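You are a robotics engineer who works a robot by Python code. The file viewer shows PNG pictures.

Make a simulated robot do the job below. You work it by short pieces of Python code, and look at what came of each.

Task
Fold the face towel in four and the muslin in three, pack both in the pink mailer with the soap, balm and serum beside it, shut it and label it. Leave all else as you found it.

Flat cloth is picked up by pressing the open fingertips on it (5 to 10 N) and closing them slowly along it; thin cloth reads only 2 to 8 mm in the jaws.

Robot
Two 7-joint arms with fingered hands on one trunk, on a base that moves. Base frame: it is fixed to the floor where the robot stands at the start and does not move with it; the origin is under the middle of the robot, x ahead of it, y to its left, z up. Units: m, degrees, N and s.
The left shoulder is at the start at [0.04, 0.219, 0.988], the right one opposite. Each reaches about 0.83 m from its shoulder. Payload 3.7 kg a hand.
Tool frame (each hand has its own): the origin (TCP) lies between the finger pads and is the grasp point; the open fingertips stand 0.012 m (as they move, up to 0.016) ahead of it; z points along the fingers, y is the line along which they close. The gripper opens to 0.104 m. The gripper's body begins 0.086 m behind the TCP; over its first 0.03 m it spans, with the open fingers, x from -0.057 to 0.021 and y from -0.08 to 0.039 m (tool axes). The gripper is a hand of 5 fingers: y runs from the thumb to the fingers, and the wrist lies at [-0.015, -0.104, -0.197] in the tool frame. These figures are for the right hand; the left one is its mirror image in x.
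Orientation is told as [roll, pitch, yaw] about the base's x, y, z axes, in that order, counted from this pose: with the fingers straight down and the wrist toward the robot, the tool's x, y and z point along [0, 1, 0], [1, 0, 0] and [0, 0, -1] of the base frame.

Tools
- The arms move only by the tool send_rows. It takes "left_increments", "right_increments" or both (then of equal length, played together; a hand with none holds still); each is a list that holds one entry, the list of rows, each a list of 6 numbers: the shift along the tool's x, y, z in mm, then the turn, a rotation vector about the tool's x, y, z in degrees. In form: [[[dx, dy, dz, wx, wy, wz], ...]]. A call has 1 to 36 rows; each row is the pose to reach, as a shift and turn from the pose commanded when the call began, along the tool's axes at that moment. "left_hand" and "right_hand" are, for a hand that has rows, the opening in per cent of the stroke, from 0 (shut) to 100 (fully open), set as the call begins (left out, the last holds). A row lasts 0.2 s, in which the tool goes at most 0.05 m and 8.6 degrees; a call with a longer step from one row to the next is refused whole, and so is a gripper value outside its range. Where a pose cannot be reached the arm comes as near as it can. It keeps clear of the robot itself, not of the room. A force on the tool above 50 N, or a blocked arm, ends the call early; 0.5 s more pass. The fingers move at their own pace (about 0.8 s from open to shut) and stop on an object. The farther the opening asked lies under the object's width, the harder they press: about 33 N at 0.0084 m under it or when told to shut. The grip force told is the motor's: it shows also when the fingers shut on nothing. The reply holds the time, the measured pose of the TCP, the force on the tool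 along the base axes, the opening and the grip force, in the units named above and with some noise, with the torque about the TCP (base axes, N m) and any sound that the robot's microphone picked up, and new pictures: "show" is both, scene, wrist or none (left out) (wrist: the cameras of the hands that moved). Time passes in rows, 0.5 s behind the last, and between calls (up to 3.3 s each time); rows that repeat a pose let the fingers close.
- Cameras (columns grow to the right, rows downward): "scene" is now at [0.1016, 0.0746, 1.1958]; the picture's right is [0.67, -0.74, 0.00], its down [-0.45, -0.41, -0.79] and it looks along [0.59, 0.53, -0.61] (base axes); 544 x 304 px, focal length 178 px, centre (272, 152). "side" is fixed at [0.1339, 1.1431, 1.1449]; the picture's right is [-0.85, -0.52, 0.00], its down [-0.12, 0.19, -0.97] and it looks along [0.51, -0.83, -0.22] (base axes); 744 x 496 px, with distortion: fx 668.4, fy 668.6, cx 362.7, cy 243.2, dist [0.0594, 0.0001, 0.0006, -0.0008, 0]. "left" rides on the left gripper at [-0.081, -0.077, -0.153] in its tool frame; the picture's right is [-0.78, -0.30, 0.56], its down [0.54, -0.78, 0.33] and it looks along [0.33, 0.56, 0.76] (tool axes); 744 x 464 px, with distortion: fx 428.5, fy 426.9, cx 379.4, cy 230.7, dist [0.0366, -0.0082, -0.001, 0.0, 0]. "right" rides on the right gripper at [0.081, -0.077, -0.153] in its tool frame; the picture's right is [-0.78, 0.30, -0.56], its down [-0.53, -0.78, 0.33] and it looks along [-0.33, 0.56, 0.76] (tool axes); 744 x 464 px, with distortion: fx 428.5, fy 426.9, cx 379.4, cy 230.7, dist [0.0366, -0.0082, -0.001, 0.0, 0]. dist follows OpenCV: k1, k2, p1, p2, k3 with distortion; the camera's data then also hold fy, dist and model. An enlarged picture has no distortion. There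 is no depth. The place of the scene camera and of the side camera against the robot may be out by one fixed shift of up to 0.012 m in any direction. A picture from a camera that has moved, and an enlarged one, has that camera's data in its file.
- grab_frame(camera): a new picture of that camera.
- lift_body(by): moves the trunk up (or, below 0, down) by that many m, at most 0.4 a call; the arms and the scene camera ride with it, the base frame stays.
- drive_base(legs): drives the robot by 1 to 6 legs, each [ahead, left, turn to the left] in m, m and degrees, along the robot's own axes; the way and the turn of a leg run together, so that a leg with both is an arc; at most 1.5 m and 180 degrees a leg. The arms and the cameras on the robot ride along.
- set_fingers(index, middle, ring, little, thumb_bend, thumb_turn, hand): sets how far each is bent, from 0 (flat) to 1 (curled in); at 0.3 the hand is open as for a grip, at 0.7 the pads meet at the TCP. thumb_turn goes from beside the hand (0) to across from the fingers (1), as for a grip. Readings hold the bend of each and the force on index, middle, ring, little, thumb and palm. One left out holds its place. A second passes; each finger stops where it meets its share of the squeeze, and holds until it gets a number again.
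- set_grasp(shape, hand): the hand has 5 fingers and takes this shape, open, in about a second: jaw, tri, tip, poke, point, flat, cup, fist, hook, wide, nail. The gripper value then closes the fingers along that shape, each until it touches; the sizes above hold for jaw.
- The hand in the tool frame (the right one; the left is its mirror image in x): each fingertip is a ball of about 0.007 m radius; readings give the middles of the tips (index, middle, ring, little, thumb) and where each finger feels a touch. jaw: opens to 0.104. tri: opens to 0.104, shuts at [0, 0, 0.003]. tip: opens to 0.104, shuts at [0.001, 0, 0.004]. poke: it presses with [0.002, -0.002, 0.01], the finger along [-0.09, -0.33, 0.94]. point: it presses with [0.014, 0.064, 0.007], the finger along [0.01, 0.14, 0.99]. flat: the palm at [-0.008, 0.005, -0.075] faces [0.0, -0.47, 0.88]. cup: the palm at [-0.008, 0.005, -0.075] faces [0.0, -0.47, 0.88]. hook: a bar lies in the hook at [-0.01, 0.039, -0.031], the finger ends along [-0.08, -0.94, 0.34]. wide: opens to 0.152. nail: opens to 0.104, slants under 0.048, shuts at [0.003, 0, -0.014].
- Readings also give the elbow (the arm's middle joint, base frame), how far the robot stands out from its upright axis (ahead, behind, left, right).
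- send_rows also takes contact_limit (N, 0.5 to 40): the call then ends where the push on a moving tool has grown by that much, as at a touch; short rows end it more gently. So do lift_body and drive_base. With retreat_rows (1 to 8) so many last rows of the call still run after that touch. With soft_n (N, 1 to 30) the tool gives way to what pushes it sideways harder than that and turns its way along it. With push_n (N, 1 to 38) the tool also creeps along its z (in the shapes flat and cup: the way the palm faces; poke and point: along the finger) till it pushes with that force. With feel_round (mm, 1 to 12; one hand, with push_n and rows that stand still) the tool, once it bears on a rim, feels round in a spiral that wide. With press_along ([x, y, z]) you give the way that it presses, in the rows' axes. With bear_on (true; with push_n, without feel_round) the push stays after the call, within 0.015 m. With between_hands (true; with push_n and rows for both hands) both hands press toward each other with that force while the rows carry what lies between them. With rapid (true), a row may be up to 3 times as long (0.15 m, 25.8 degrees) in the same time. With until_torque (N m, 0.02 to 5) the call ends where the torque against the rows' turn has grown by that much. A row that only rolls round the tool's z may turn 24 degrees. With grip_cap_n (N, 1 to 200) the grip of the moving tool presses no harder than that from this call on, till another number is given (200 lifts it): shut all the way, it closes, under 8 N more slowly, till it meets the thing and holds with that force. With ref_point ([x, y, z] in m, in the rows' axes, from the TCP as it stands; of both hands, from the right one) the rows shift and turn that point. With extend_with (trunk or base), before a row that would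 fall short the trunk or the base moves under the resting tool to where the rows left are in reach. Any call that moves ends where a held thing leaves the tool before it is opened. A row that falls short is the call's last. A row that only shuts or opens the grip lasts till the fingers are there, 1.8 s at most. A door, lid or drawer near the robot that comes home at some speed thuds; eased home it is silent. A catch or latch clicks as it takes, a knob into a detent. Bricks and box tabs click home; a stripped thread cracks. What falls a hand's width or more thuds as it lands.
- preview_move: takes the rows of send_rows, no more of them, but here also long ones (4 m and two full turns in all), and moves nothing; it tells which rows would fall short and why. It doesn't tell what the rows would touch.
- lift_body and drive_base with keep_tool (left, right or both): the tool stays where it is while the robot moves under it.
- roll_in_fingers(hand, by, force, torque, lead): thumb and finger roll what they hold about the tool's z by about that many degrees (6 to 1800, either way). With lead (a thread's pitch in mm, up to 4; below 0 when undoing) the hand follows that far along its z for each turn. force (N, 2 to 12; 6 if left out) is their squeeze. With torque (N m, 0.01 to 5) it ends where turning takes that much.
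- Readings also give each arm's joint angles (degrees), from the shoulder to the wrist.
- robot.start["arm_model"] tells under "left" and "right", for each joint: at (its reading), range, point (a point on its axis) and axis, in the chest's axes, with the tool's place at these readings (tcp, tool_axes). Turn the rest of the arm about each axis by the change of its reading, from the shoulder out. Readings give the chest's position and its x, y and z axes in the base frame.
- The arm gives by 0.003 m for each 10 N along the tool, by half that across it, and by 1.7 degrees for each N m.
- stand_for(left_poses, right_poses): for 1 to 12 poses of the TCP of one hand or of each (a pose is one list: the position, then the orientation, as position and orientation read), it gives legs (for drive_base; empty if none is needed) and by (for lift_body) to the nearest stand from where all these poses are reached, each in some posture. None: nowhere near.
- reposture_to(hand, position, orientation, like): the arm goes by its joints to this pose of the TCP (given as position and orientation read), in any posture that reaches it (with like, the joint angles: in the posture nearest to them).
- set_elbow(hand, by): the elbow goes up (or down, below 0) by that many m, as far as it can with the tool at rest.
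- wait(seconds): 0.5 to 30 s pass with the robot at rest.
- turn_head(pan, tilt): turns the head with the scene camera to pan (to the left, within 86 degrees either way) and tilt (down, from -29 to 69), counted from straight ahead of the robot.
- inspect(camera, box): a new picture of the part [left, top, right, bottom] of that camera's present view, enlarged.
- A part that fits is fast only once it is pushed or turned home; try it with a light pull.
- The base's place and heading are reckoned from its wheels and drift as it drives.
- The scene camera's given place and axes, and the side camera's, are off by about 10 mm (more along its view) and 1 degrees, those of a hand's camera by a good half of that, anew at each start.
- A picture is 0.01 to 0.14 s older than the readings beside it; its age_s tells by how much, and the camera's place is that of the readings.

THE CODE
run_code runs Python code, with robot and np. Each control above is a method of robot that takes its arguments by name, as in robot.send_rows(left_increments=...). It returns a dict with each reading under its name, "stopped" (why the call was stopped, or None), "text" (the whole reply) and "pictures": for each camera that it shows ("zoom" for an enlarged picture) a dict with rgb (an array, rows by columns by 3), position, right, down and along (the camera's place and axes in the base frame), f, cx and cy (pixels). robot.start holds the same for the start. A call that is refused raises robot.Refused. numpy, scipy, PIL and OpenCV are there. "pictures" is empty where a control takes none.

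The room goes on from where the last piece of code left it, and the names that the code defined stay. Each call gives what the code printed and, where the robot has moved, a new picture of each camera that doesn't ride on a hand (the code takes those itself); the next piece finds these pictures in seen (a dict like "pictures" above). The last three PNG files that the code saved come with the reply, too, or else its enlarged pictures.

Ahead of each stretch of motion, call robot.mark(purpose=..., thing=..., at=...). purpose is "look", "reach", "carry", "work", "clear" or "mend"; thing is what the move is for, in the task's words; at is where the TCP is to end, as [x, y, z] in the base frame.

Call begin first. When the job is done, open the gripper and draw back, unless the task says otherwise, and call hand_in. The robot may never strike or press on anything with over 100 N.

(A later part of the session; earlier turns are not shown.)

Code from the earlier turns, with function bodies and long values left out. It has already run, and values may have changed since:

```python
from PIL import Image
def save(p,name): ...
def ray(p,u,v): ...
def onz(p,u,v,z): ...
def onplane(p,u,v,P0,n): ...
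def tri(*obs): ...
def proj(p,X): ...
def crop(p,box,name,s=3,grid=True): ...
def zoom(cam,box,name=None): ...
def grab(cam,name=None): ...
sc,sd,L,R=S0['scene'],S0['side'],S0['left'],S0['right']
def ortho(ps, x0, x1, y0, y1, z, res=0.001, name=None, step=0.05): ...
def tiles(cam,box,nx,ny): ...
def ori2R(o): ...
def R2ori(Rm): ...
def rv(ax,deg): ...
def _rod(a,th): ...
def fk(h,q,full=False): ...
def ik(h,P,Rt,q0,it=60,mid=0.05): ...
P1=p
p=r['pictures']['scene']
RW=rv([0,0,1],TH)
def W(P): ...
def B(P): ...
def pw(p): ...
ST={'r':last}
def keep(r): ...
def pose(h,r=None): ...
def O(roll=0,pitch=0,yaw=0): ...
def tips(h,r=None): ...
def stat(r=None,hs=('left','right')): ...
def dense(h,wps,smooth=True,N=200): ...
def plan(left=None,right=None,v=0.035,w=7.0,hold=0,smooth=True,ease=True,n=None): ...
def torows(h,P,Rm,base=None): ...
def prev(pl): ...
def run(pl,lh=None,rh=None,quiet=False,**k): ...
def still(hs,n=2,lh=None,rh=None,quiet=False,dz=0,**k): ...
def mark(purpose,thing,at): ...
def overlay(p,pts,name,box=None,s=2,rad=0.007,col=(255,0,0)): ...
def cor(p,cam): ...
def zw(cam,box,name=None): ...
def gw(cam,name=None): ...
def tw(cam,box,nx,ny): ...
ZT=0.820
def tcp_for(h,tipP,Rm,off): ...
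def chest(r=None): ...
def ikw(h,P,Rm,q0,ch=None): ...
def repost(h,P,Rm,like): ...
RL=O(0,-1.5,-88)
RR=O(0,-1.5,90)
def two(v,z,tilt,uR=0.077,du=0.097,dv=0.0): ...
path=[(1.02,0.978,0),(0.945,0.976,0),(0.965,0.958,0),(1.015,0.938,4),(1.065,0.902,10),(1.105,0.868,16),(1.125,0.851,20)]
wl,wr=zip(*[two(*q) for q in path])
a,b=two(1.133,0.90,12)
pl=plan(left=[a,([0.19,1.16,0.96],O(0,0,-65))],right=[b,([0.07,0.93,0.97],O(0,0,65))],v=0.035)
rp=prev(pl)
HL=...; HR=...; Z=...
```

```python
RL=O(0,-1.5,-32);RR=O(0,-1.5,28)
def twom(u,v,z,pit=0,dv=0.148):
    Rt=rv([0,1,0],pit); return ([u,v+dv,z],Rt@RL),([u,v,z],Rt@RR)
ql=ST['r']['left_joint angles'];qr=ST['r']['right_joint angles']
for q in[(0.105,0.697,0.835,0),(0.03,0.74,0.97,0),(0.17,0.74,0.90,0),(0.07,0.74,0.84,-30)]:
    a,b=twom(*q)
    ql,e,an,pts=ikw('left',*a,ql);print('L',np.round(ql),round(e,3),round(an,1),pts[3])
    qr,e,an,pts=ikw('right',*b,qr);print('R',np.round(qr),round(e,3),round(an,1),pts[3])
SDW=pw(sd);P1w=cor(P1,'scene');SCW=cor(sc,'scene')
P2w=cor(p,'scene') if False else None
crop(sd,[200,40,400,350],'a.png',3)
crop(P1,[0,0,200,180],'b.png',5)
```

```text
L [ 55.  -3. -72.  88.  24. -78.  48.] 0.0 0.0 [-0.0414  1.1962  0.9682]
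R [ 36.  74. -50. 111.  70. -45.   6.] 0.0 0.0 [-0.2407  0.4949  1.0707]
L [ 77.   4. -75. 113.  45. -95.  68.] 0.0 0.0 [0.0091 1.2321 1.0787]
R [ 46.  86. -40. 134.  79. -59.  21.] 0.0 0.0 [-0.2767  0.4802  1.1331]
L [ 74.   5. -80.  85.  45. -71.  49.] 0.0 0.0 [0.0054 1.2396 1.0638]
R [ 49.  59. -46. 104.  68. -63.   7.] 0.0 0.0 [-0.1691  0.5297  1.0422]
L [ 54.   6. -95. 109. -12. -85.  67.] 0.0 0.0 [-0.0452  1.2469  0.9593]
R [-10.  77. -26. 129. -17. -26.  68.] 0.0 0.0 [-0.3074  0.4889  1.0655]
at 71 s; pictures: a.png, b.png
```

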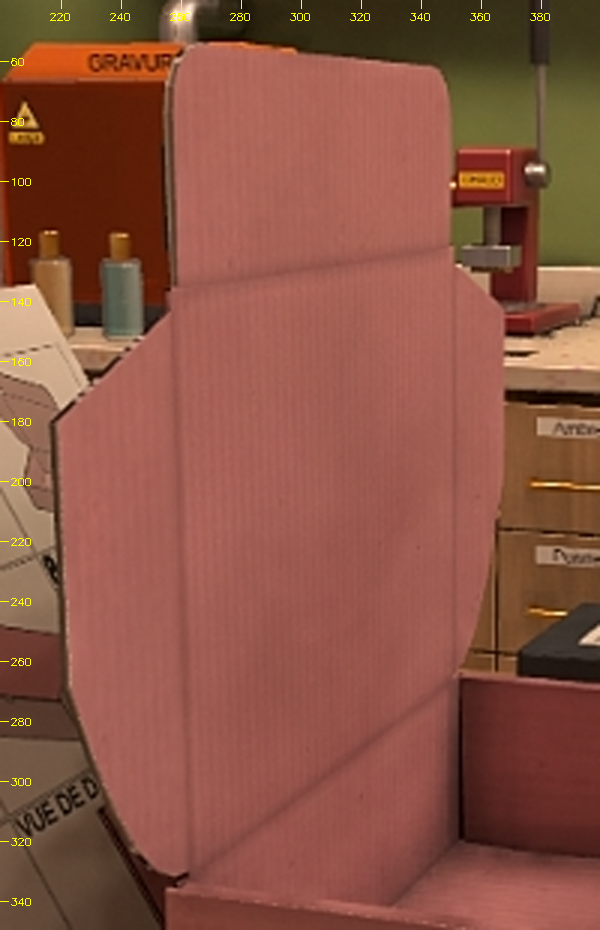

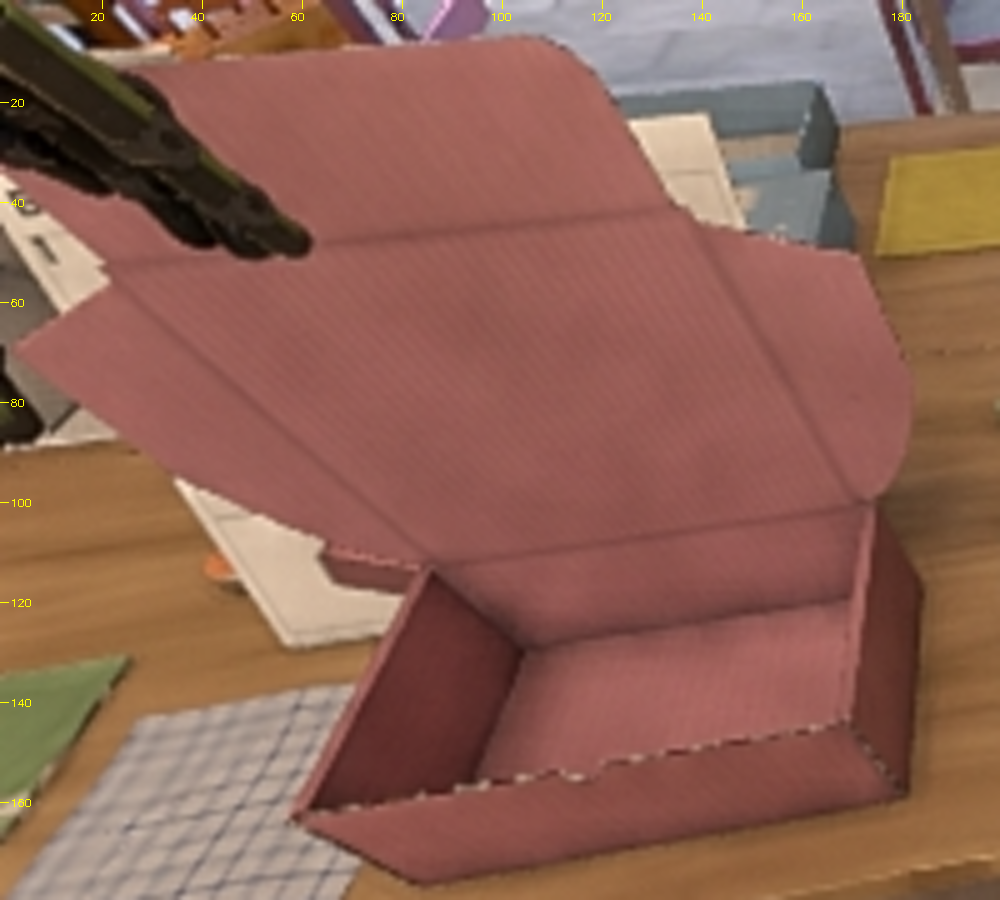

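```python
mark('reach','muslin',[0.107,0.697,0.835])
a,b=twom(0.107,0.697,0.846)
pl=plan(left=[([0.135,0.95,0.935],O(0,-1,-42)),([0.108,0.853,0.875],RL),a],right=[([0.09,0.77,0.94],O(0,-1,42)),([0.106,0.70,0.875],RR),b],v=0.035)
rp=prev(pl)
if 'every row is in reach' in rp['text']:
    r=run(pl,lh=33,rh=33)
    print(tips('left'),tips('right'))
    HL=gw('left');HR=gw('right')
    Image.fromarray(np.hstack([HL['rgb'],HR['rgb']])).save('a.png')
    o1=ortho([HL],0.0,0.28,0.62,0.92,ZT+.002,0.0005,'c1.png');o2=ortho([HR],0.0,0.28,0.62,0.92,ZT+.002,0.0005,'c2.png')
    Image.fromarray(np.hstack([np.array(Image.open('c1.png')),np.array(Image.open('c2.png'))])).save('c.png')
    Z=zw('scene',[290,100,410,190],'b.png'); Image.fromarray(np.hstack([HL['rgb'],HR['rgb']])).save('a.png')
```

```text
15 rows: every row is in reach
left fingertips at the last pose, as now bent (base frame): [[0.391, 0.83, 0.843], [0.398, 0.845, 0.843], [0.403, 0.861, 0.847], [0.41, 0.874, 0.859], [0.345, 0.853, 0.843]]
right fingertips at the last pose, as now bent (base frame): [[0.414, 0.719, 0.843], [0.426, 0.706, 0.844], [0.436, 0.694, 0.847], [0.447, 0.682, 0.859], [0.379, 0.681, 0.842]]
t 75.4 stopped: None
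left [0.1059 0.8475 0.8469] [ -0.3  -1.2 -32.1] F [ 1.  -0.   0.2] open 0.0357 grip 0.0 ff [0.0, 0.0, 0.1, 0.1, 0.0, 0.1] q [61.1, -1.1, -77.5, 89.0, 30.0, -77.1, 53.4]
right [0.1051 0.6963 0.8464] [ 0.2 -1.4 27.9] F [ 0.7  0.1 -1.1] open 0.0346 grip 0.1 ff [0.0, 0.1, 0.1, 0.1, 0.0, 0.0] q [39.4, 75.1, -51.9, 111.4, 71.3, -45.5, 6.2]
  > left joints allow a turn about the tool's z of: [110.0, -50.0]
  > right joints allow a turn about the tool's z of: [150.0, -180.0]
[[0.1234 0.8306 0.8434]
 [0.1328 0.843  0.8429]
 [0.1411 0.8568 0.8477]
 [0.151  0.8692 0.8596]
 [0.0849 0.8602 0.8431]] [[0.1231 0.713  0.8428]
 [0.1313 0.6979 0.8434]
 [0.1392 0.6837 0.8468]
 [0.1479 0.6699 0.8589]
 [0.083  0.684  0.8425]]
at 75 s; pictures: scene, side, c.png, b.png, a.png
```

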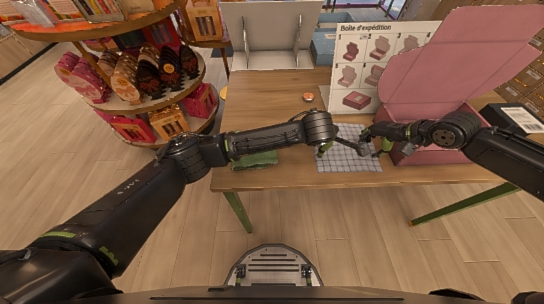

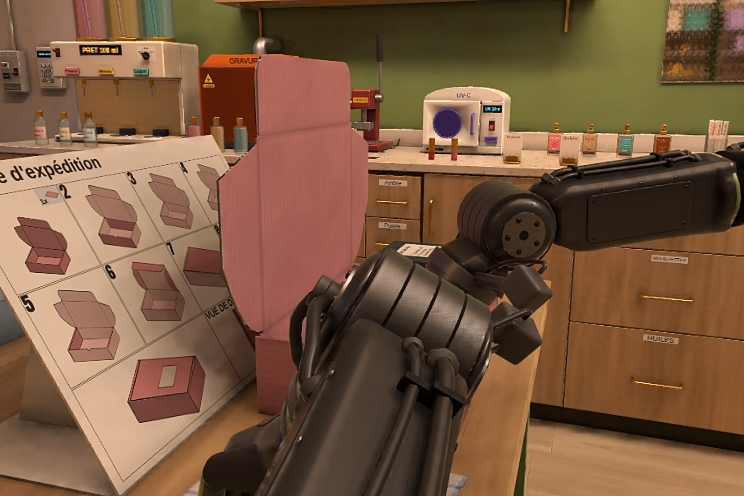

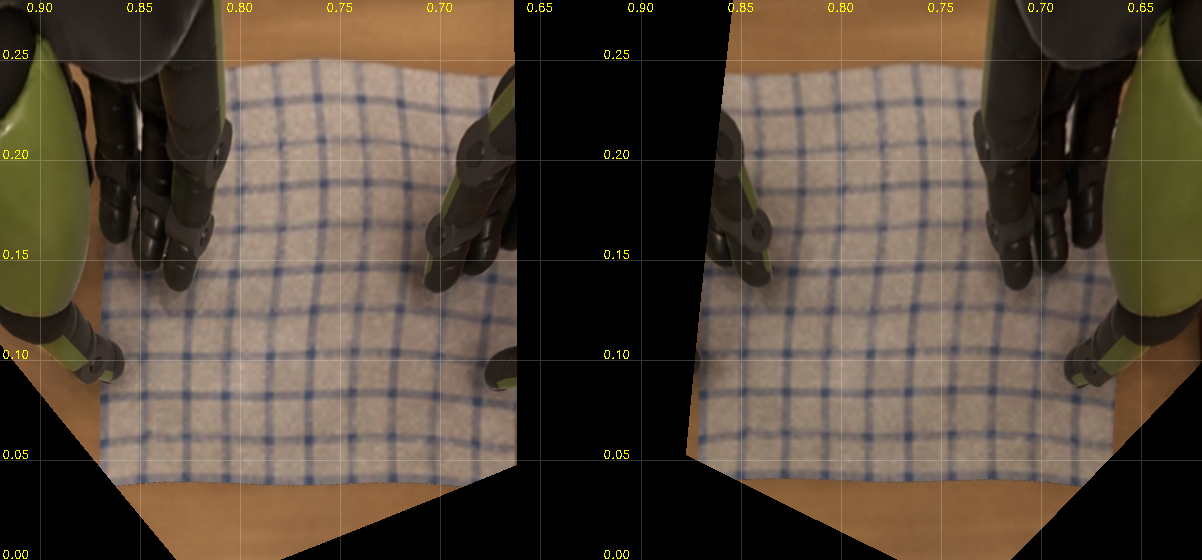

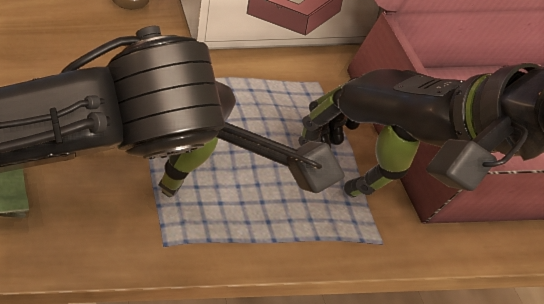

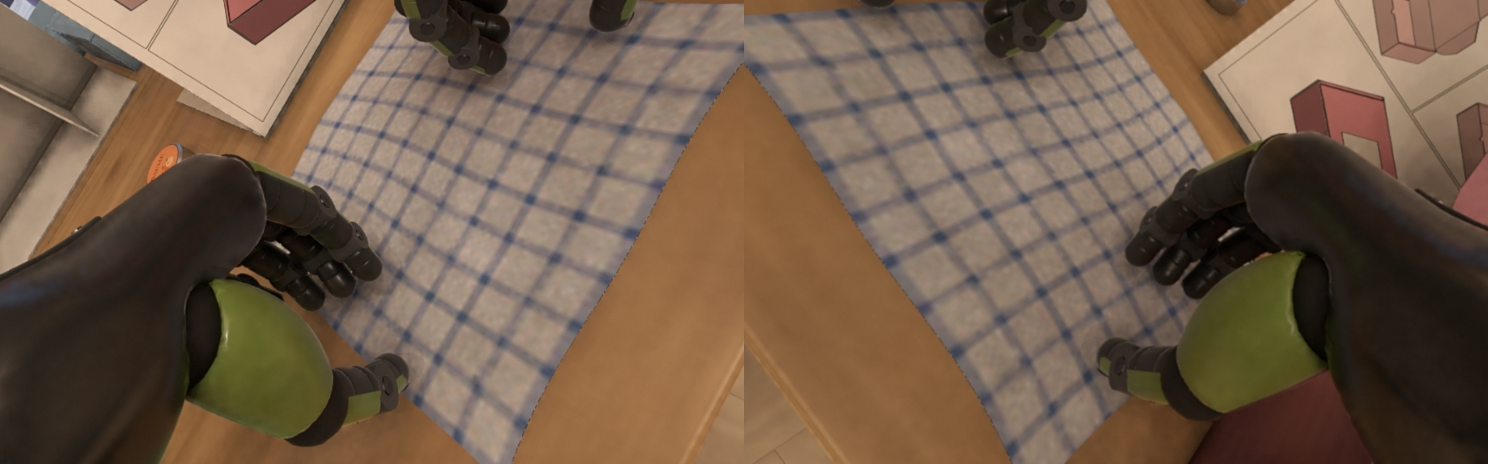

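```python
mark('work','muslin',[0.110,0.697,0.833])
pl=plan(left=[([0.110,0.843,0.837],RL)],right=[([0.110,0.697,0.837],RR)],n=2,hold=5)
r=run(pl,push_n=6)
if r['stopped'] is None and max(pose('left')[0][2],pose('right')[0][2])<0.836:
    r=still(('left','right'),n=7,lh=0,rh=0,push_n=6,grip_cap_n=7.5)
    print(r['left_fingertips'],r['right_fingertips'])
HL=gw('left');HR=gw('right')
Image.fromarray(np.hstack([HL['rgb'],HR['rgb']])).save('a.png')
Z=zw('scene',[290,100,410,190],'b.png')
```

```text
t 77.1 stopped: None
left [0.1094 0.8418 0.8328] [ -0.   -1.6 -32.1] F [-0.3  1.8  6.6] open 0.0343 grip 0.0 ff [0.0, 0.1, 0.1, 0.1, 3.8, 0.1] q [60.0, -2.2, -78.4, 85.9, 28.6, -74.7, 52.9]
right [0.1104 0.6961 0.8334] [-0.4 -1.5 27.9] F [-1.5 -0.8  7.1] open 0.035 grip 0.1 ff [0.0, 0.0, 0.1, 0.0, 2.3, 0.1] q [38.7, 73.1, -52.5, 109.4, 69.3, -44.6, 5.8]
  > left_mean force: [-0.05, 0.89, 6.16]
  > left_touch: [-, -, -, -, [-0.0027, -0.0284, 0.012]]
  > right_mean force: [-0.93, -1.01, 6.73]
  > right_touch: [-, -, -, -, [0.0042, -0.0289, 0.0121]]
  > left joints allow a turn about the tool's z of: [100.0, -50.0]
  > right joints allow a turn about the tool's z of: [150.0, -170.0]
t 80.4 stopped: None
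left [0.1094 0.8418 0.8335] [  0.2  -1.8 -31.8] F [-0.3  0.3  4.8] open 0.0001 grip 7.6 ff [0.0, 0.0, 0.1, 0.1, 0.1, 0.1] q [59.9, -2.3, -78.5, 86.0, 28.1, -75.0, 53.3]
right [0.1115 0.6982 0.8325] [-0.4 -1.8 27.9] F [-1.7  1.4  5.4] open 0.0 grip 7.2 ff [0.0, 0.1, 0.0, 0.0, 0.0, 0.0] q [38.6, 73.2, -52.4, 109.5, 69.2, -44.2, 5.9]
  > left_mean force: [-1.34, 0.62, 5.15]
  > right_mean force: [-1.52, -0.43, 5.93]
  > left joints allow a turn about the tool's z of: [100.0, -50.0]
  > right joints allow a turn about the tool's z of: [150.0, -170.0]
[[-0.0056, 0.0038, 0.0036], [0.0106, -0.0028, 0.0034], [0.0271, -0.0001, 0.0009], [0.0427, 0.0019, -0.0128], [0.0008, -0.0041, 0.0032]] [[0.0056, 0.0039, 0.0049], [-0.0112, 0.0007, 0.0048], [-0.0271, 0.0007, 0.0002], [-0.0425, 0.0024, -0.0123], [0.0004, -0.0043, 0.0038]]
at 80 s; pictures: scene, side, a.png, b.png
```

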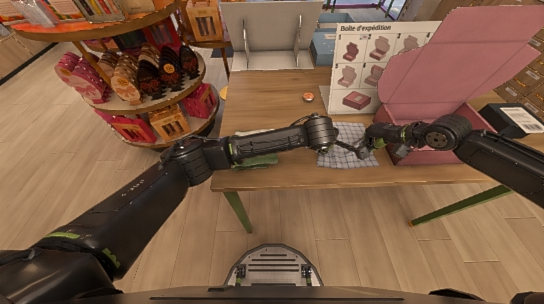

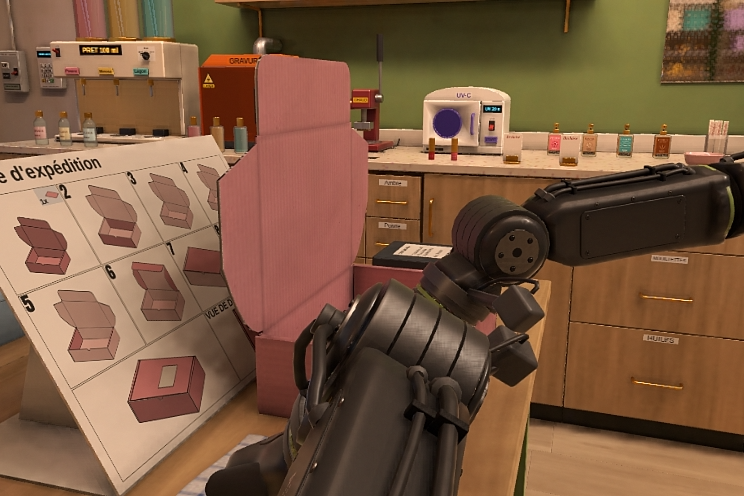

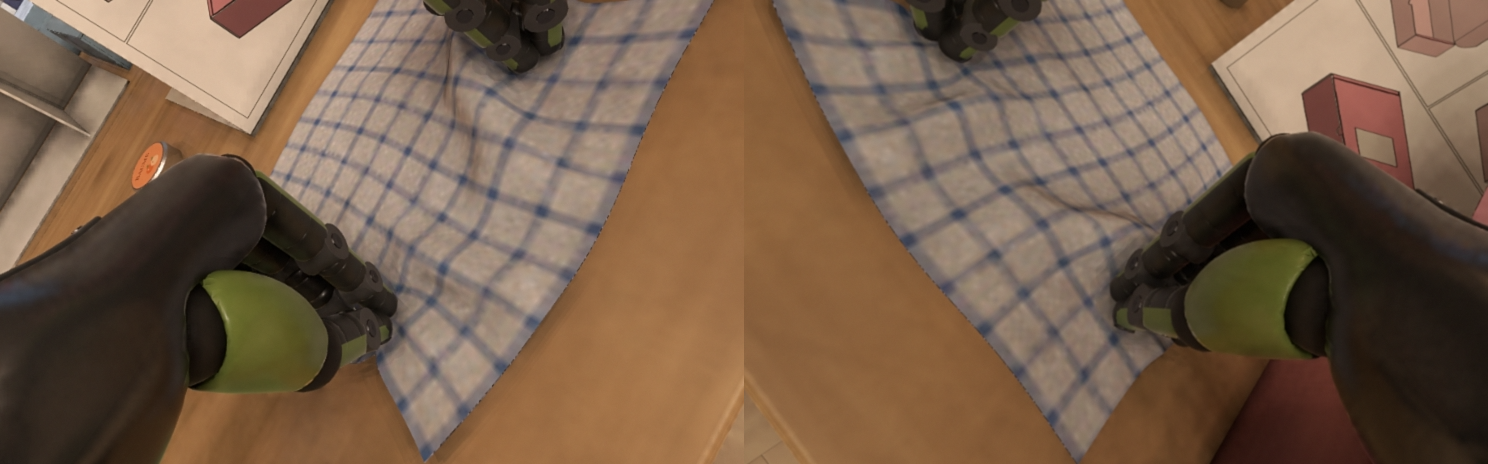

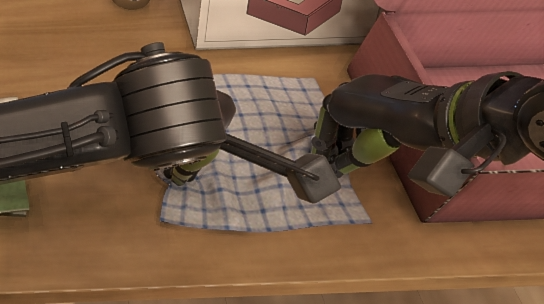

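```python
pl=plan(left=[([0.105,0.850,0.88],RL)],right=[([0.105,0.704,0.88],RR)],v=0.015)
r=run(pl,lh=0,rh=0,grip_cap_n=14)
print(r['left_fingertips'],r['right_fingertips'])
HL=gw('left');HR=gw('right')
Image.fromarray(np.hstack([HL['rgb'],HR['rgb']])).save('a.png')
Z=zw('scene',[290,100,410,190],'b.png')
```

```text
t 82.0 stopped: None
left [0.1065 0.8513 0.8758] [  0.   -1.3 -31.7] F [-0.2  0.6  0.1] open 0.0001 grip 13.7 ff [0.1, 0.0, 0.0, 0.1, 0.0, 0.0] q [65.9, -0.3, -78.3, 91.4, 34.2, -79.3, 55.7]
right [0.1046 0.7024 0.8765] [ 0.4 -1.3 27.8] F [-0.8  0.4 -0.2] open 0.0 grip 14.3 ff [0.0, 0.1, 0.0, 0.0, 0.0, 0.1] q [42.1, 75.6, -49.8, 113.9, 73.0, -49.9, 7.7]
  > left joints allow a turn about the tool's z of: [110.0, -60.0]
  > right joints allow a turn about the tool's z of: [150.0, -180.0]
[[-0.0053, 0.0031, 0.0045], [0.0108, 0.0015, 0.0034], [0.0269, 0.004, 0.0008], [0.0422, 0.0059, -0.0116], [0.0006, -0.0051, 0.0041]] [[0.0056, 0.0039, 0.0049], [-0.0105, 0.0022, 0.0035], [-0.0268, 0.0041, -0.0005], [-0.0416, 0.0063, -0.0121], [-0.0011, -0.0033, 0.0031]]
at 82 s; pictures: scene, side, a.png, b.png
```

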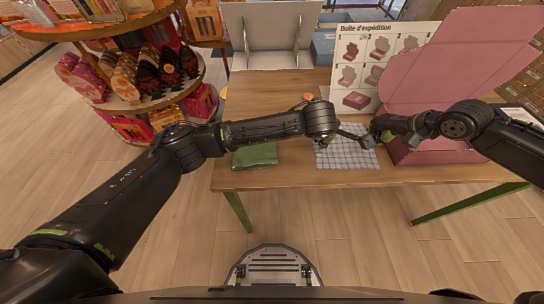

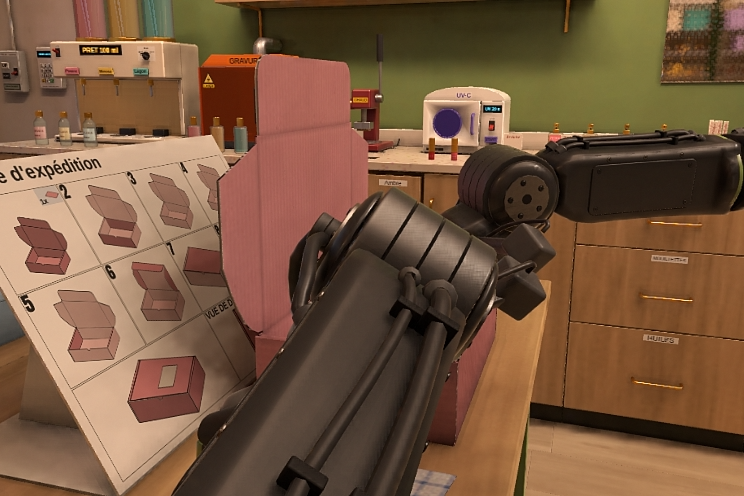

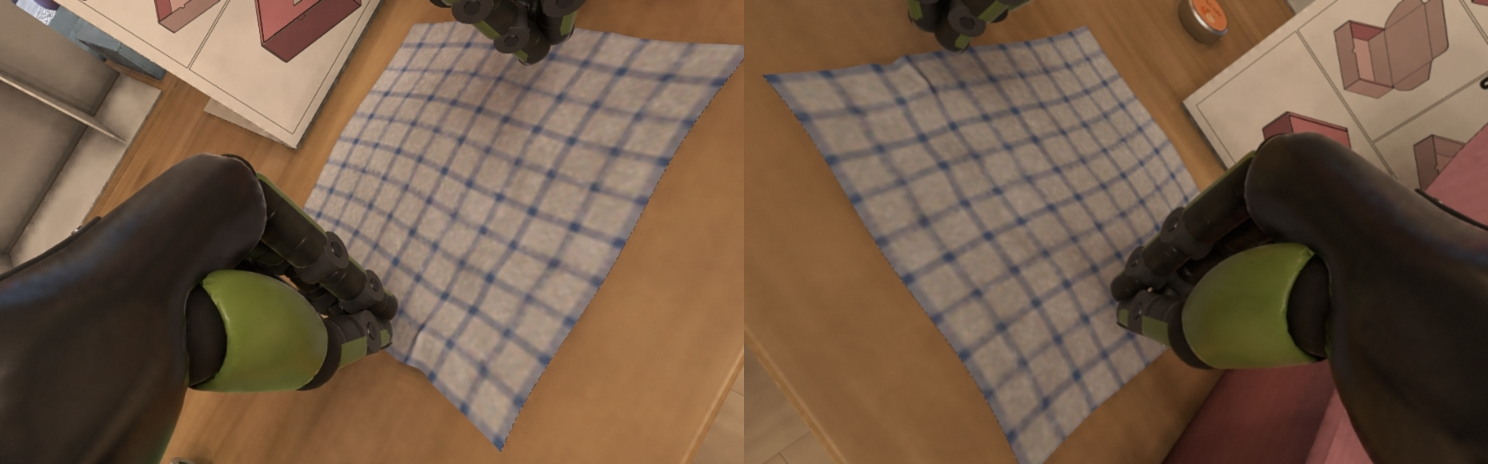

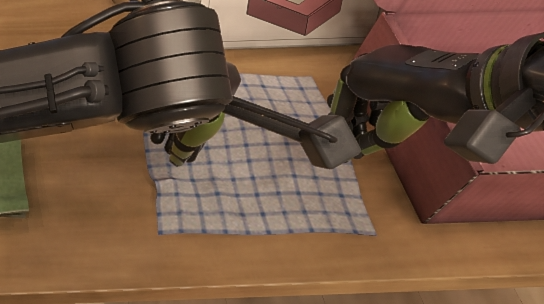

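```python
o1=ortho([HL],0.0,0.28,0.62,0.92,ZT+.002,0.0005,'c1.png');o2=ortho([HR],0.0,0.28,0.62,0.92,ZT+.002,0.0005,'c2.png')
Image.fromarray(np.hstack([np.array(Image.open('c1.png')),np.array(Image.open('c2.png'))])).save('c.png')
def cop(h,r=None):
    r=r or ST['r'];P,Rm=pose(h,r)
    F=np.array(r.get(h+'_mean force',r[h+'_contact_force']))@RW; M=np.array(r[h+'_ft_torque'])@RW
    Ft=F@Rm;Mt=M@Rm
    return 'F_tool',np.round(Ft,1),'M_tool',np.round(Mt,3),'cop x,y',np.round([(0.011*Ft[0]-Mt[1])/Ft[2],(Mt[0]+0.011*Ft[1])/Ft[2]],4)
print(r.keys())
```

```text
dict_keys(['stopped', 'text', 'clock', 'left_position', 'left_orientation', 'left_contact_force', 'left_ft_torque', 'left_opening', 'left_gripper_force', 'left_shape', 'left_bend', 'left_finger forces', 'left_fingertips', 'left_joint angles', 'left_elbow', 'right_position', 'right_orientation', 'right_contact_force', 'right_ft_torque', 'right_opening', 'right_gripper_force', 'right_shape', 'right_bend', 'right_finger forces', 'right_fingertips', 'right_joint angles', 'right_elbow', "left joints allow a turn about the tool's z of", "right joints allow a turn about the tool's z of", 'trunk travel left (down, up)', 'robot x, y, heading', 'stands out', 'chest position', 'chest axes', 'head pan, tilt', 'pictures'])
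at 82 s; pictures: c1.png, c2.png, c.png
```

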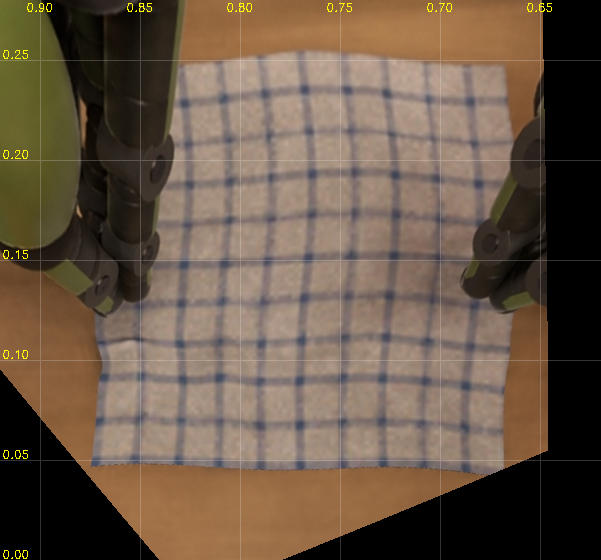

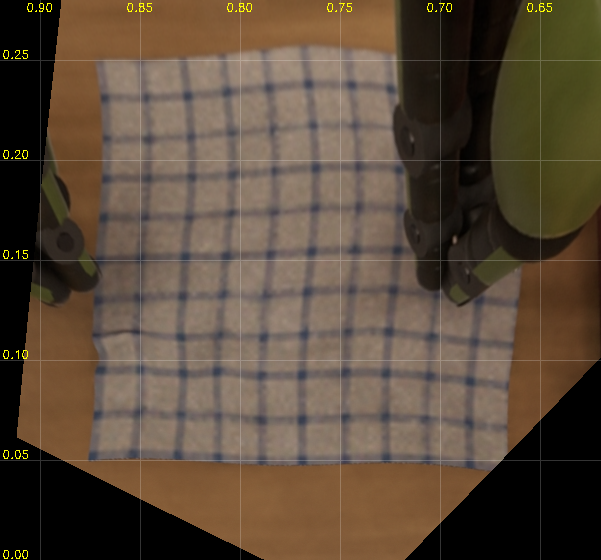

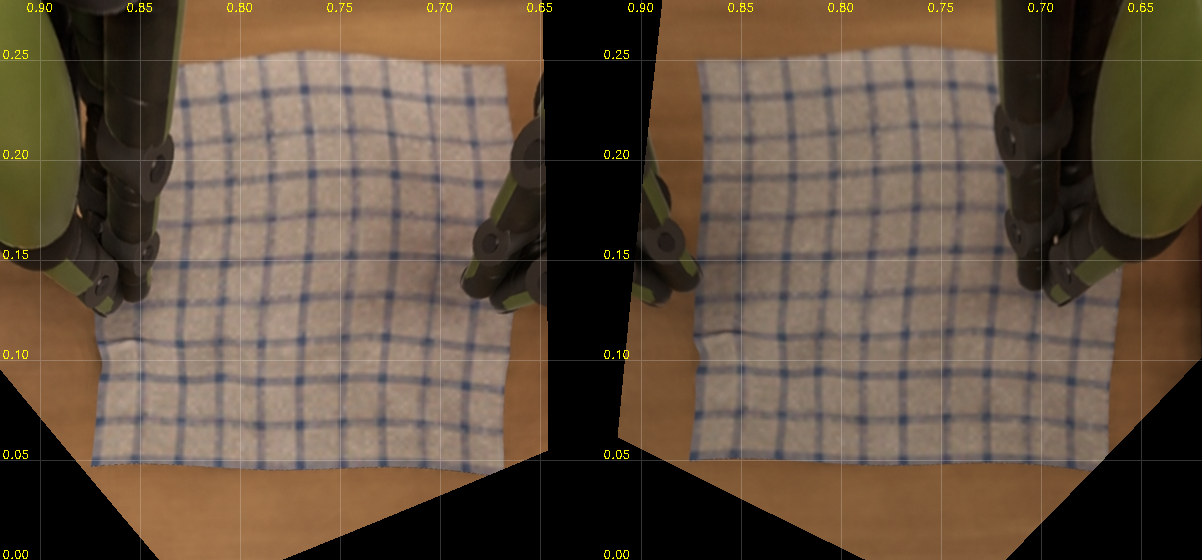

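```python
RL=O(0,1.3,-31);RR=O(0,1.3,28)
mark('mend','muslin',[0.118,0.698,0.833])
pl=plan(left=[([0.120,0.842,0.839],RL)],right=[([0.118,0.698,0.839],RR)],v=0.012)
r=run(pl,lh=48,rh=48,quiet=True)
r=still(('left','right'),n=8,push_n=8)
for h in('left','right'): print(cop(h),r[h+'_fingertips'])
```

```text
t 86.0 stopped: None
left [0.1196 0.8409 0.8313] [  0.1   0.3 -31.4] F [1.5 1.5 7.8] open 0.0502 grip 0.1 ff [1.3, 0.0, 0.0, 0.0, 0.1, 0.0] q [68.6, -2.6, -87.0, 81.8, 37.5, -69.6, 58.5]
right [0.1197 0.6975 0.8322] [-0.2  0.4 28.4] F [-1.5  1.   7.9] open 0.05 grip 0.1 ff [1.4, 0.0, 0.0, 0.0, 0.0, 0.1] q [40.2, 70.3, -52.2, 106.5, 70.6, -48.2, 3.3]
  > left_mean force: [0.23, 0.29, 5.32]
  > left_touch: [[-0.0097, 0.0345, 0.0114], -, -, -, -]
  > right_mean force: [-0.92, 0.34, 4.84]
  > right_touch: [[0.0107, 0.0333, 0.0123], -, -, -, -]
  > left joints allow a turn about the tool's z of: [90.0, -50.0]
  > right joints allow a turn about the tool's z of: [160.0, -170.0]
('F_tool', array([ 0.4,  0.1, -5.3]), 'M_tool', array([-0.275,  0.001, -0.01 ]), 'cop x,y', array([-0.0005,  0.0515])) [[-0.0061, 0.0317, 0.0044], [0.0107, 0.0318, 0.0043], [0.027, 0.0322, -0.0002], [0.0422, 0.0344, -0.0116], [-0.0002, -0.0336, 0.0034]]
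('F_tool', array([ 0.8, -0.5, -4.8]), 'M_tool', array([-0.243,  0.069, -0.01 ]), 'cop x,y', array([0.0124, 0.0513])) [[0.0057, 0.0307, 0.0039], [-0.0112, 0.0324, 0.003], [-0.0282, 0.0333, -0.0001], [-0.0428, 0.0335, -0.0114], [0.0003, -0.0337, 0.0033]]
at 86 s; pictures: scene, side
```

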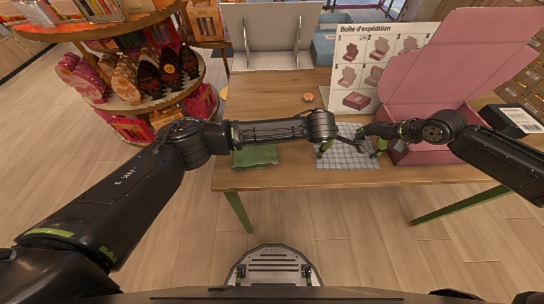

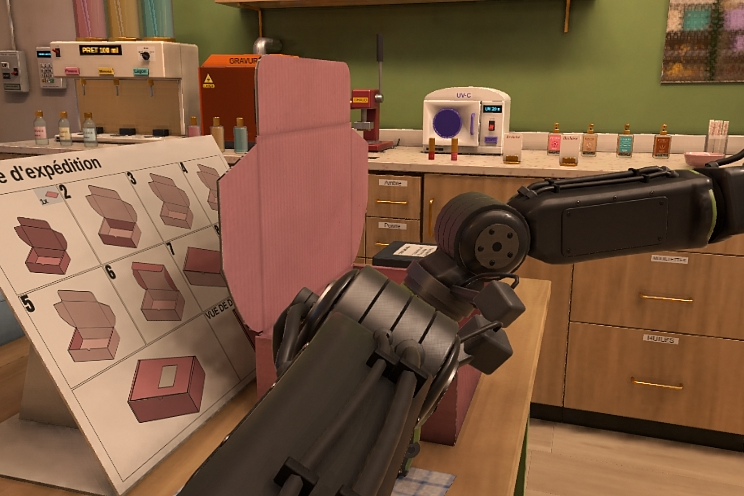

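```python
def tip_back(dl,dr,n=4,push=8):
    kw={}
    if dl is not None: kw['left_increments']=[[[0,0,0,dl,0,0]]*n]
    if dr is not None: kw['right_increments']=[[[0,0,0,dr,0,0]]*n]
    r=keep(robot.send_rows(push_n=push,**kw)); hs=[k.split('_')[0] for k in kw]; stat(r,hs)
    for h in hs: print(cop(h),r[h+'_fingertips'])
    return r
r=tip_back(-1.3,-1.3)
```

```text
t 87.2 stopped: None
left [0.1179 0.8386 0.8312] [  0.1  -0.4 -31.4] F [ 0.8 -0.2  7.6] open 0.0496 grip 0.1 ff [0.0, 0.0, 0.1, 0.1, 0.1, 0.0] q [68.4, -2.4, -87.0, 82.5, 36.8, -69.5, 58.9]
right [0.1196 0.6974 0.8327] [-0.3 -0.2 28.4] F [-0.5  0.7  8.1] open 0.0498 grip 0.1 ff [0.1, 0.0, 0.0, 0.1, 0.5, 0.0] q [39.8, 70.7, -52.1, 107.0, 70.2, -47.3, 3.6]
  > left_mean force: [0.31, 0.1, 7.52]
  > right_mean force: [-0.95, 1.02, 8.36]
  > right_touch: [-, -, -, -, [0.0043, -0.0374, 0.0126]]
  > left joints allow a turn about the tool's z of: [100.0, -50.0]
  > right joints allow a turn about the tool's z of: [160.0, -170.0]
('F_tool', array([ 0.2,  0.3, -7.5]), 'M_tool', array([-0.117,  0.03 ,  0.01 ]), 'cop x,y', array([0.0037, 0.015 ])) [[-0.0061, 0.0317, 0.0044], [0.013, 0.0323, 0.0036], [0.027, 0.0322, -0.0002], [0.0422, 0.0344, -0.0116], [-0.0002, -0.0336, 0.0034]]
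('F_tool', array([ 1.3, -0. , -8.4]), 'M_tool', array([ 0.092, -0.   ,  0.04 ]), 'cop x,y', array([-0.0018, -0.011 ])) [[0.0063, 0.0317, 0.0038], [-0.0107, 0.032, 0.004], [-0.0282, 0.0333, -0.0001], [-0.0428, 0.0335, -0.0114], [0.0003, -0.0337, 0.0033]]
at 87 s; pictures: scene, side
```

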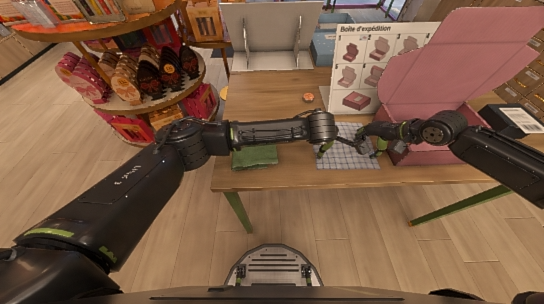

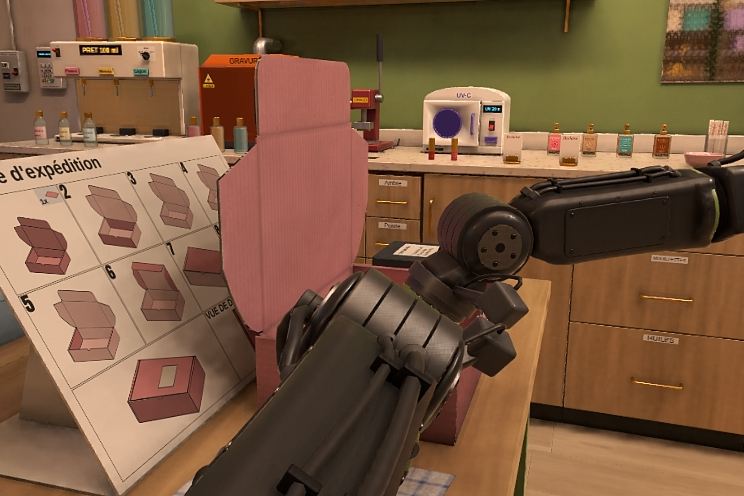

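```python
mark('work','muslin',[0.119,0.698,0.833])
r=still(('left','right'),n=7,lh=0,rh=0,push_n=8,grip_cap_n=7.5)
for h in('left','right'): print(cop(h),r[h+'_fingertips'])
HL=gw('left');HR=gw('right')
Image.fromarray(np.hstack([HL['rgb'],HR['rgb']])).save('a.png')
Z=zw('scene',[290,100,410,190],'b.png')
```

```text
t 89.2 stopped: None
left [0.1163 0.8403 0.8335] [ -0.1   0.2 -31.5] F [-3.3  1.7  9.9] open 0.0063 grip 0.1 ff [0.0, 0.0, 0.1, 0.0, 5.1, 0.0] q [68.4, -2.4, -86.8, 82.5, 37.3, -69.7, 58.7]
right [0.117  0.6969 0.8313] [-0.3 -0.1 28.4] F [-1.9  0.1  6.4] open 0.0116 grip 0.1 ff [0.0, 0.0, 0.0, 0.0, 2.5, 0.1] q [39.7, 70.9, -52.0, 107.1, 70.3, -47.2, 3.5]
  > left_mean force: [0.06, -0.91, 8.62]
  > left_touch: [-, -, -, -, [-0.0025, -0.0176, 0.0133]]
  > right_mean force: [-0.15, 0.83, 7.81]
  > right_touch: [-, -, -, -, [0.0027, -0.019, 0.0125]]
  > left joints allow a turn about the tool's z of: [100.0, -50.0]
  > right joints allow a turn about the tool's z of: [160.0, -170.0]
('F_tool', array([-0.9,  0.3, -8.6]), 'M_tool', array([0.206, 0.012, 0.02 ]), 'cop x,y', array([ 0.0025, -0.0243])) [[-0.0061, 0.0182, 0.0037], [0.0109, 0.0056, 0.0041], [0.0272, 0.0037, 0.0009], [0.0427, 0.008, -0.012], [0.0011, -0.0143, 0.004]]
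('F_tool', array([ 0.7,  0.4, -7.8]), 'M_tool', array([0.165, 0.022, 0.009]), 'cop x,y', array([ 0.0019, -0.0217])) [[0.0065, 0.0163, 0.0038], [-0.0117, 0.0064, 0.0041], [-0.0286, 0.0059, -0.0002], [-0.0425, 0.0071, -0.0123], [-0.001, -0.0161, 0.0031]]
at 90 s; pictures: scene, side, a.png, b.png
```

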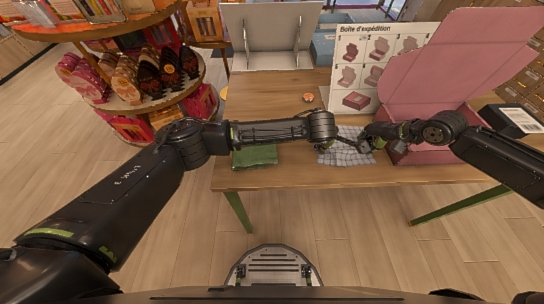

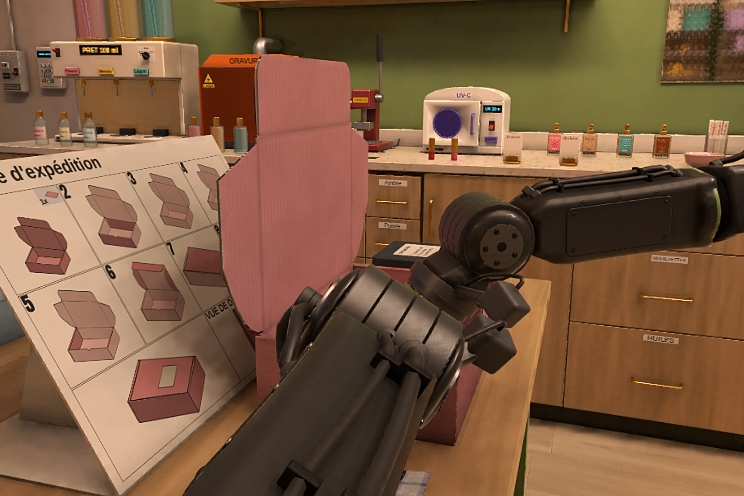

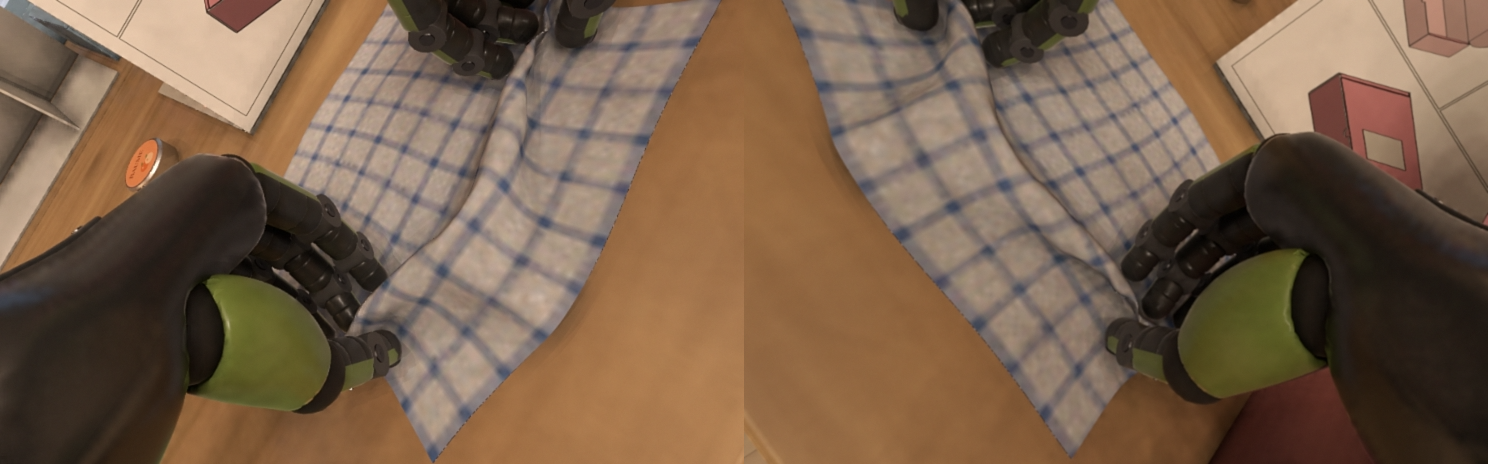

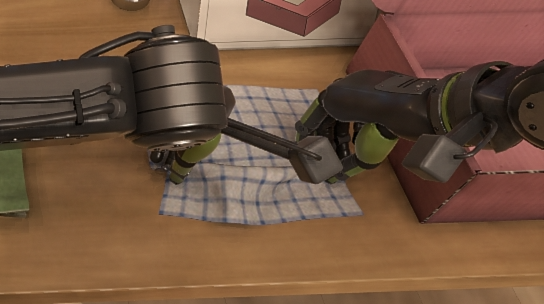

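```python
r=still(('left','right'),n=4,lh=0,rh=0,push_n=5,grip_cap_n=14)
for h in('left','right'): print(r[h+'_fingertips'])
pl=plan(left=[([0.110,0.850,0.878],RL)],right=[([0.110,0.706,0.878],RR)],v=0.015)
r=run(pl)
print(r['left_fingertips'],r['right_fingertips'])
HL=gw('left');HR=gw('right')
Image.fromarray(np.hstack([HL['rgb'],HR['rgb']])).save('a.png')
Z=zw('scene',[290,100,410,190],'b.png')
```

```text
t 91.5 stopped: None
left [0.117  0.8397 0.8316] [ -0.1   0.1 -31.5] F [ 0.4 -0.2  3.8] open 0.0 grip 14.1 ff [0.0, 0.1, 0.1, 0.0, 0.0, 0.1] q [68.4, -2.4, -86.9, 82.5, 37.1, -69.7, 58.8]
right [0.119  0.6957 0.8325] [-0.3 -0.1 28.4] F [-0.1  0.7  4.3] open 0.0 grip 13.9 ff [0.0, 1.2, 0.0, 0.1, 0.0, 0.0] q [39.8, 70.8, -52.0, 107.2, 70.2, -47.3, 3.6]
  > left_mean force: [-0.17, -0.62, 5.54]
  > right_mean force: [0.3, 0.35, 6.24]
  > right_touch: [-, [-0.0075, -0.0011, 0.0125], -, -, -]
  > left joints allow a turn about the tool's z of: [100.0, -50.0]
  > right joints allow a turn about the tool's z of: [160.0, -170.0]
[[-0.0061, 0.0135, 0.0038], [0.012, -0.0019, 0.0036], [0.0263, 0.0003, 0.0013], [0.0415, 0.0014, -0.0123], [-0.0029, 0.0001, 0.0027]]
[[0.0055, 0.012, 0.0027], [-0.0122, 0.0012, 0.0046], [-0.0273, 0.0007, 0.0001], [-0.0435, 0.0028, -0.0122], [0.0021, -0.0023, 0.003]]
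t 93.1 stopped: None
left [0.1114 0.8516 0.8764] [  0.2   1.  -30.8] F [ 0.3 -0.1  0.7] open 0.0 grip 13.7 ff [0.1, 0.0, 0.1, 0.0, 0.0, 0.0] q [71.8, -0.7, -83.3, 88.4, 40.8, -76.6, 59.0]
right [0.1113 0.7082 0.8758] [ 0.1  1.3 27.9] F [-0.2  0.  -0.4] open 0.0 grip 14.0 ff [0.0, 0.0, 0.0, 0.0, 0.0, 0.1] q [44.0, 72.1, -49.6, 112.3, 71.9, -55.7, 8.0]
  > left joints allow a turn about the tool's z of: [110.0, -60.0]
  > right joints allow a turn about the tool's z of: [150.0, -180.0]
[[-0.006, 0.0139, 0.0047], [0.0121, -0.0026, 0.0033], [0.0263, 0.0003, 0.0013], [0.0415, 0.0014, -0.0123], [-0.003, 0.0009, 0.0018]] [[0.0072, 0.013, 0.003], [-0.0123, -0.0005, 0.0033], [-0.0273, 0.0007, 0.0001], [-0.0435, 0.0028, -0.0122], [0.0021, -0.0023, 0.003]]
at 94 s; pictures: scene, side, a.png, b.png
```

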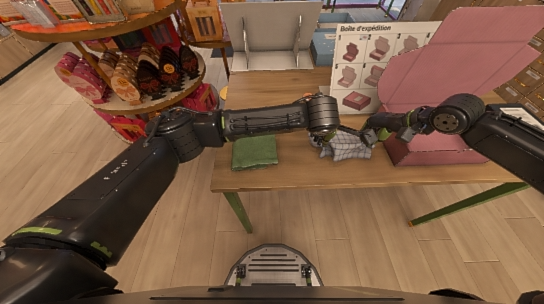

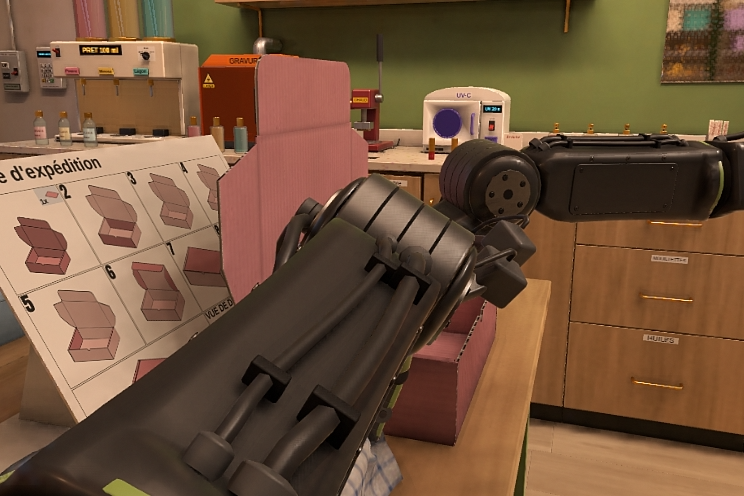

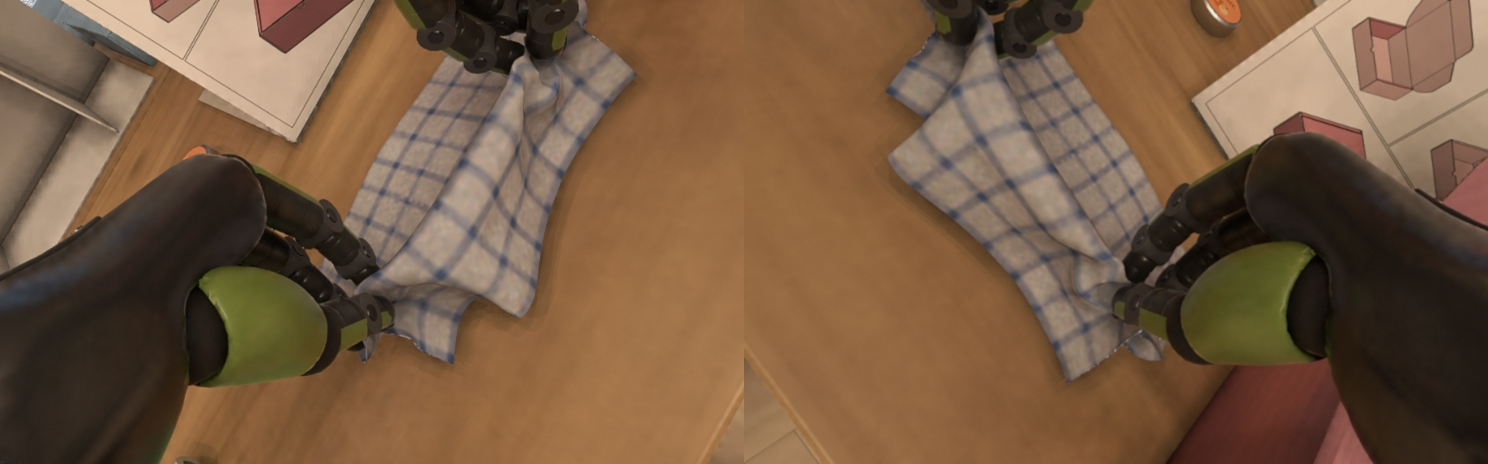

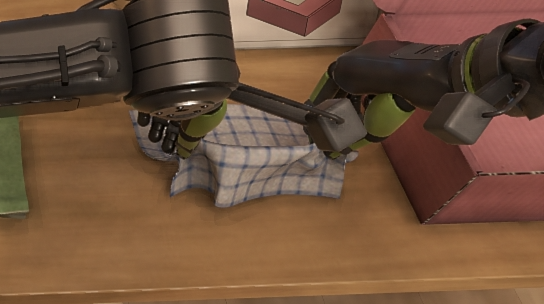

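```python
def twom(u,v,z,pit=0,dv=0.145):
    Rt=rv([0,1,0],pit); return ([u,v+dv,z],Rt@RL),([u,v,z],Rt@RR)
mark('work','muslin',[0.175,0.735,0.878])
path=[(0.075,0.722,0.93,0),(0.035,0.735,0.945,0),(0.05,0.735,0.927,0),(0.095,0.735,0.912,0),(0.14,0.735,0.892,0),(0.175,0.735,0.875,0)]
wl,wr=zip(*[twom(*q) for q in path])
pl=plan(left=list(wl),right=list(wr),v=0.015)
rp=prev(pl)
if 'every row is in reach' in rp['text']:
    r=run(pl)
    HL=gw('left');HR=gw('right')
    Image.fromarray(np.hstack([HL['rgb'],HR['rgb']])).save('a.png')
    Z=zw('scene',[285,105,385,185],'b.png')
    ortho([Z],0.0,0.28,0.66,0.96,ZT+.002,0.0005,'c.png')
```

```text
27 rows: every row is in reach
left fingertips at the last pose, as now bent (base frame): [[0.439, 0.882, 0.87], [0.429, 0.904, 0.871], [0.437, 0.917, 0.873], [0.443, 0.931, 0.886], [0.428, 0.889, 0.872]]
right fingertips at the last pose, as now bent (base frame): [[0.462, 0.762, 0.871], [0.464, 0.739, 0.871], [0.475, 0.728, 0.875], [0.486, 0.718, 0.887], [0.453, 0.75, 0.872]]
t 99.3 stopped: None
left [0.1742 0.8797 0.8752] [  0.    1.5 -30.9] F [ 0.  -0.3 -0.3] open 0.0 grip 13.8 ff [0.1, 0.1, 0.1, 0.1, 0.1, 0.1] q [73.0, 2.0, -80.6, 78.7, 45.8, -69.8, 48.0]
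right [0.1722 0.7334 0.8745] [ 0.2  1.3 27.9] F [-0.2  1.3 -0.1] open 0.0 grip 14.3 ff [0.0, 0.1, 0.0, 0.1, 0.0, 0.1] q [50.0, 58.3, -49.7, 100.3, 68.2, -62.4, 5.3]
  > left joints allow a turn about the tool's z of: [80.0, -70.0]
  > right joints allow a turn about the tool's z of: [170.0, -160.0]
at 99 s; pictures: scene, side, a.png, b.png, c.png
```

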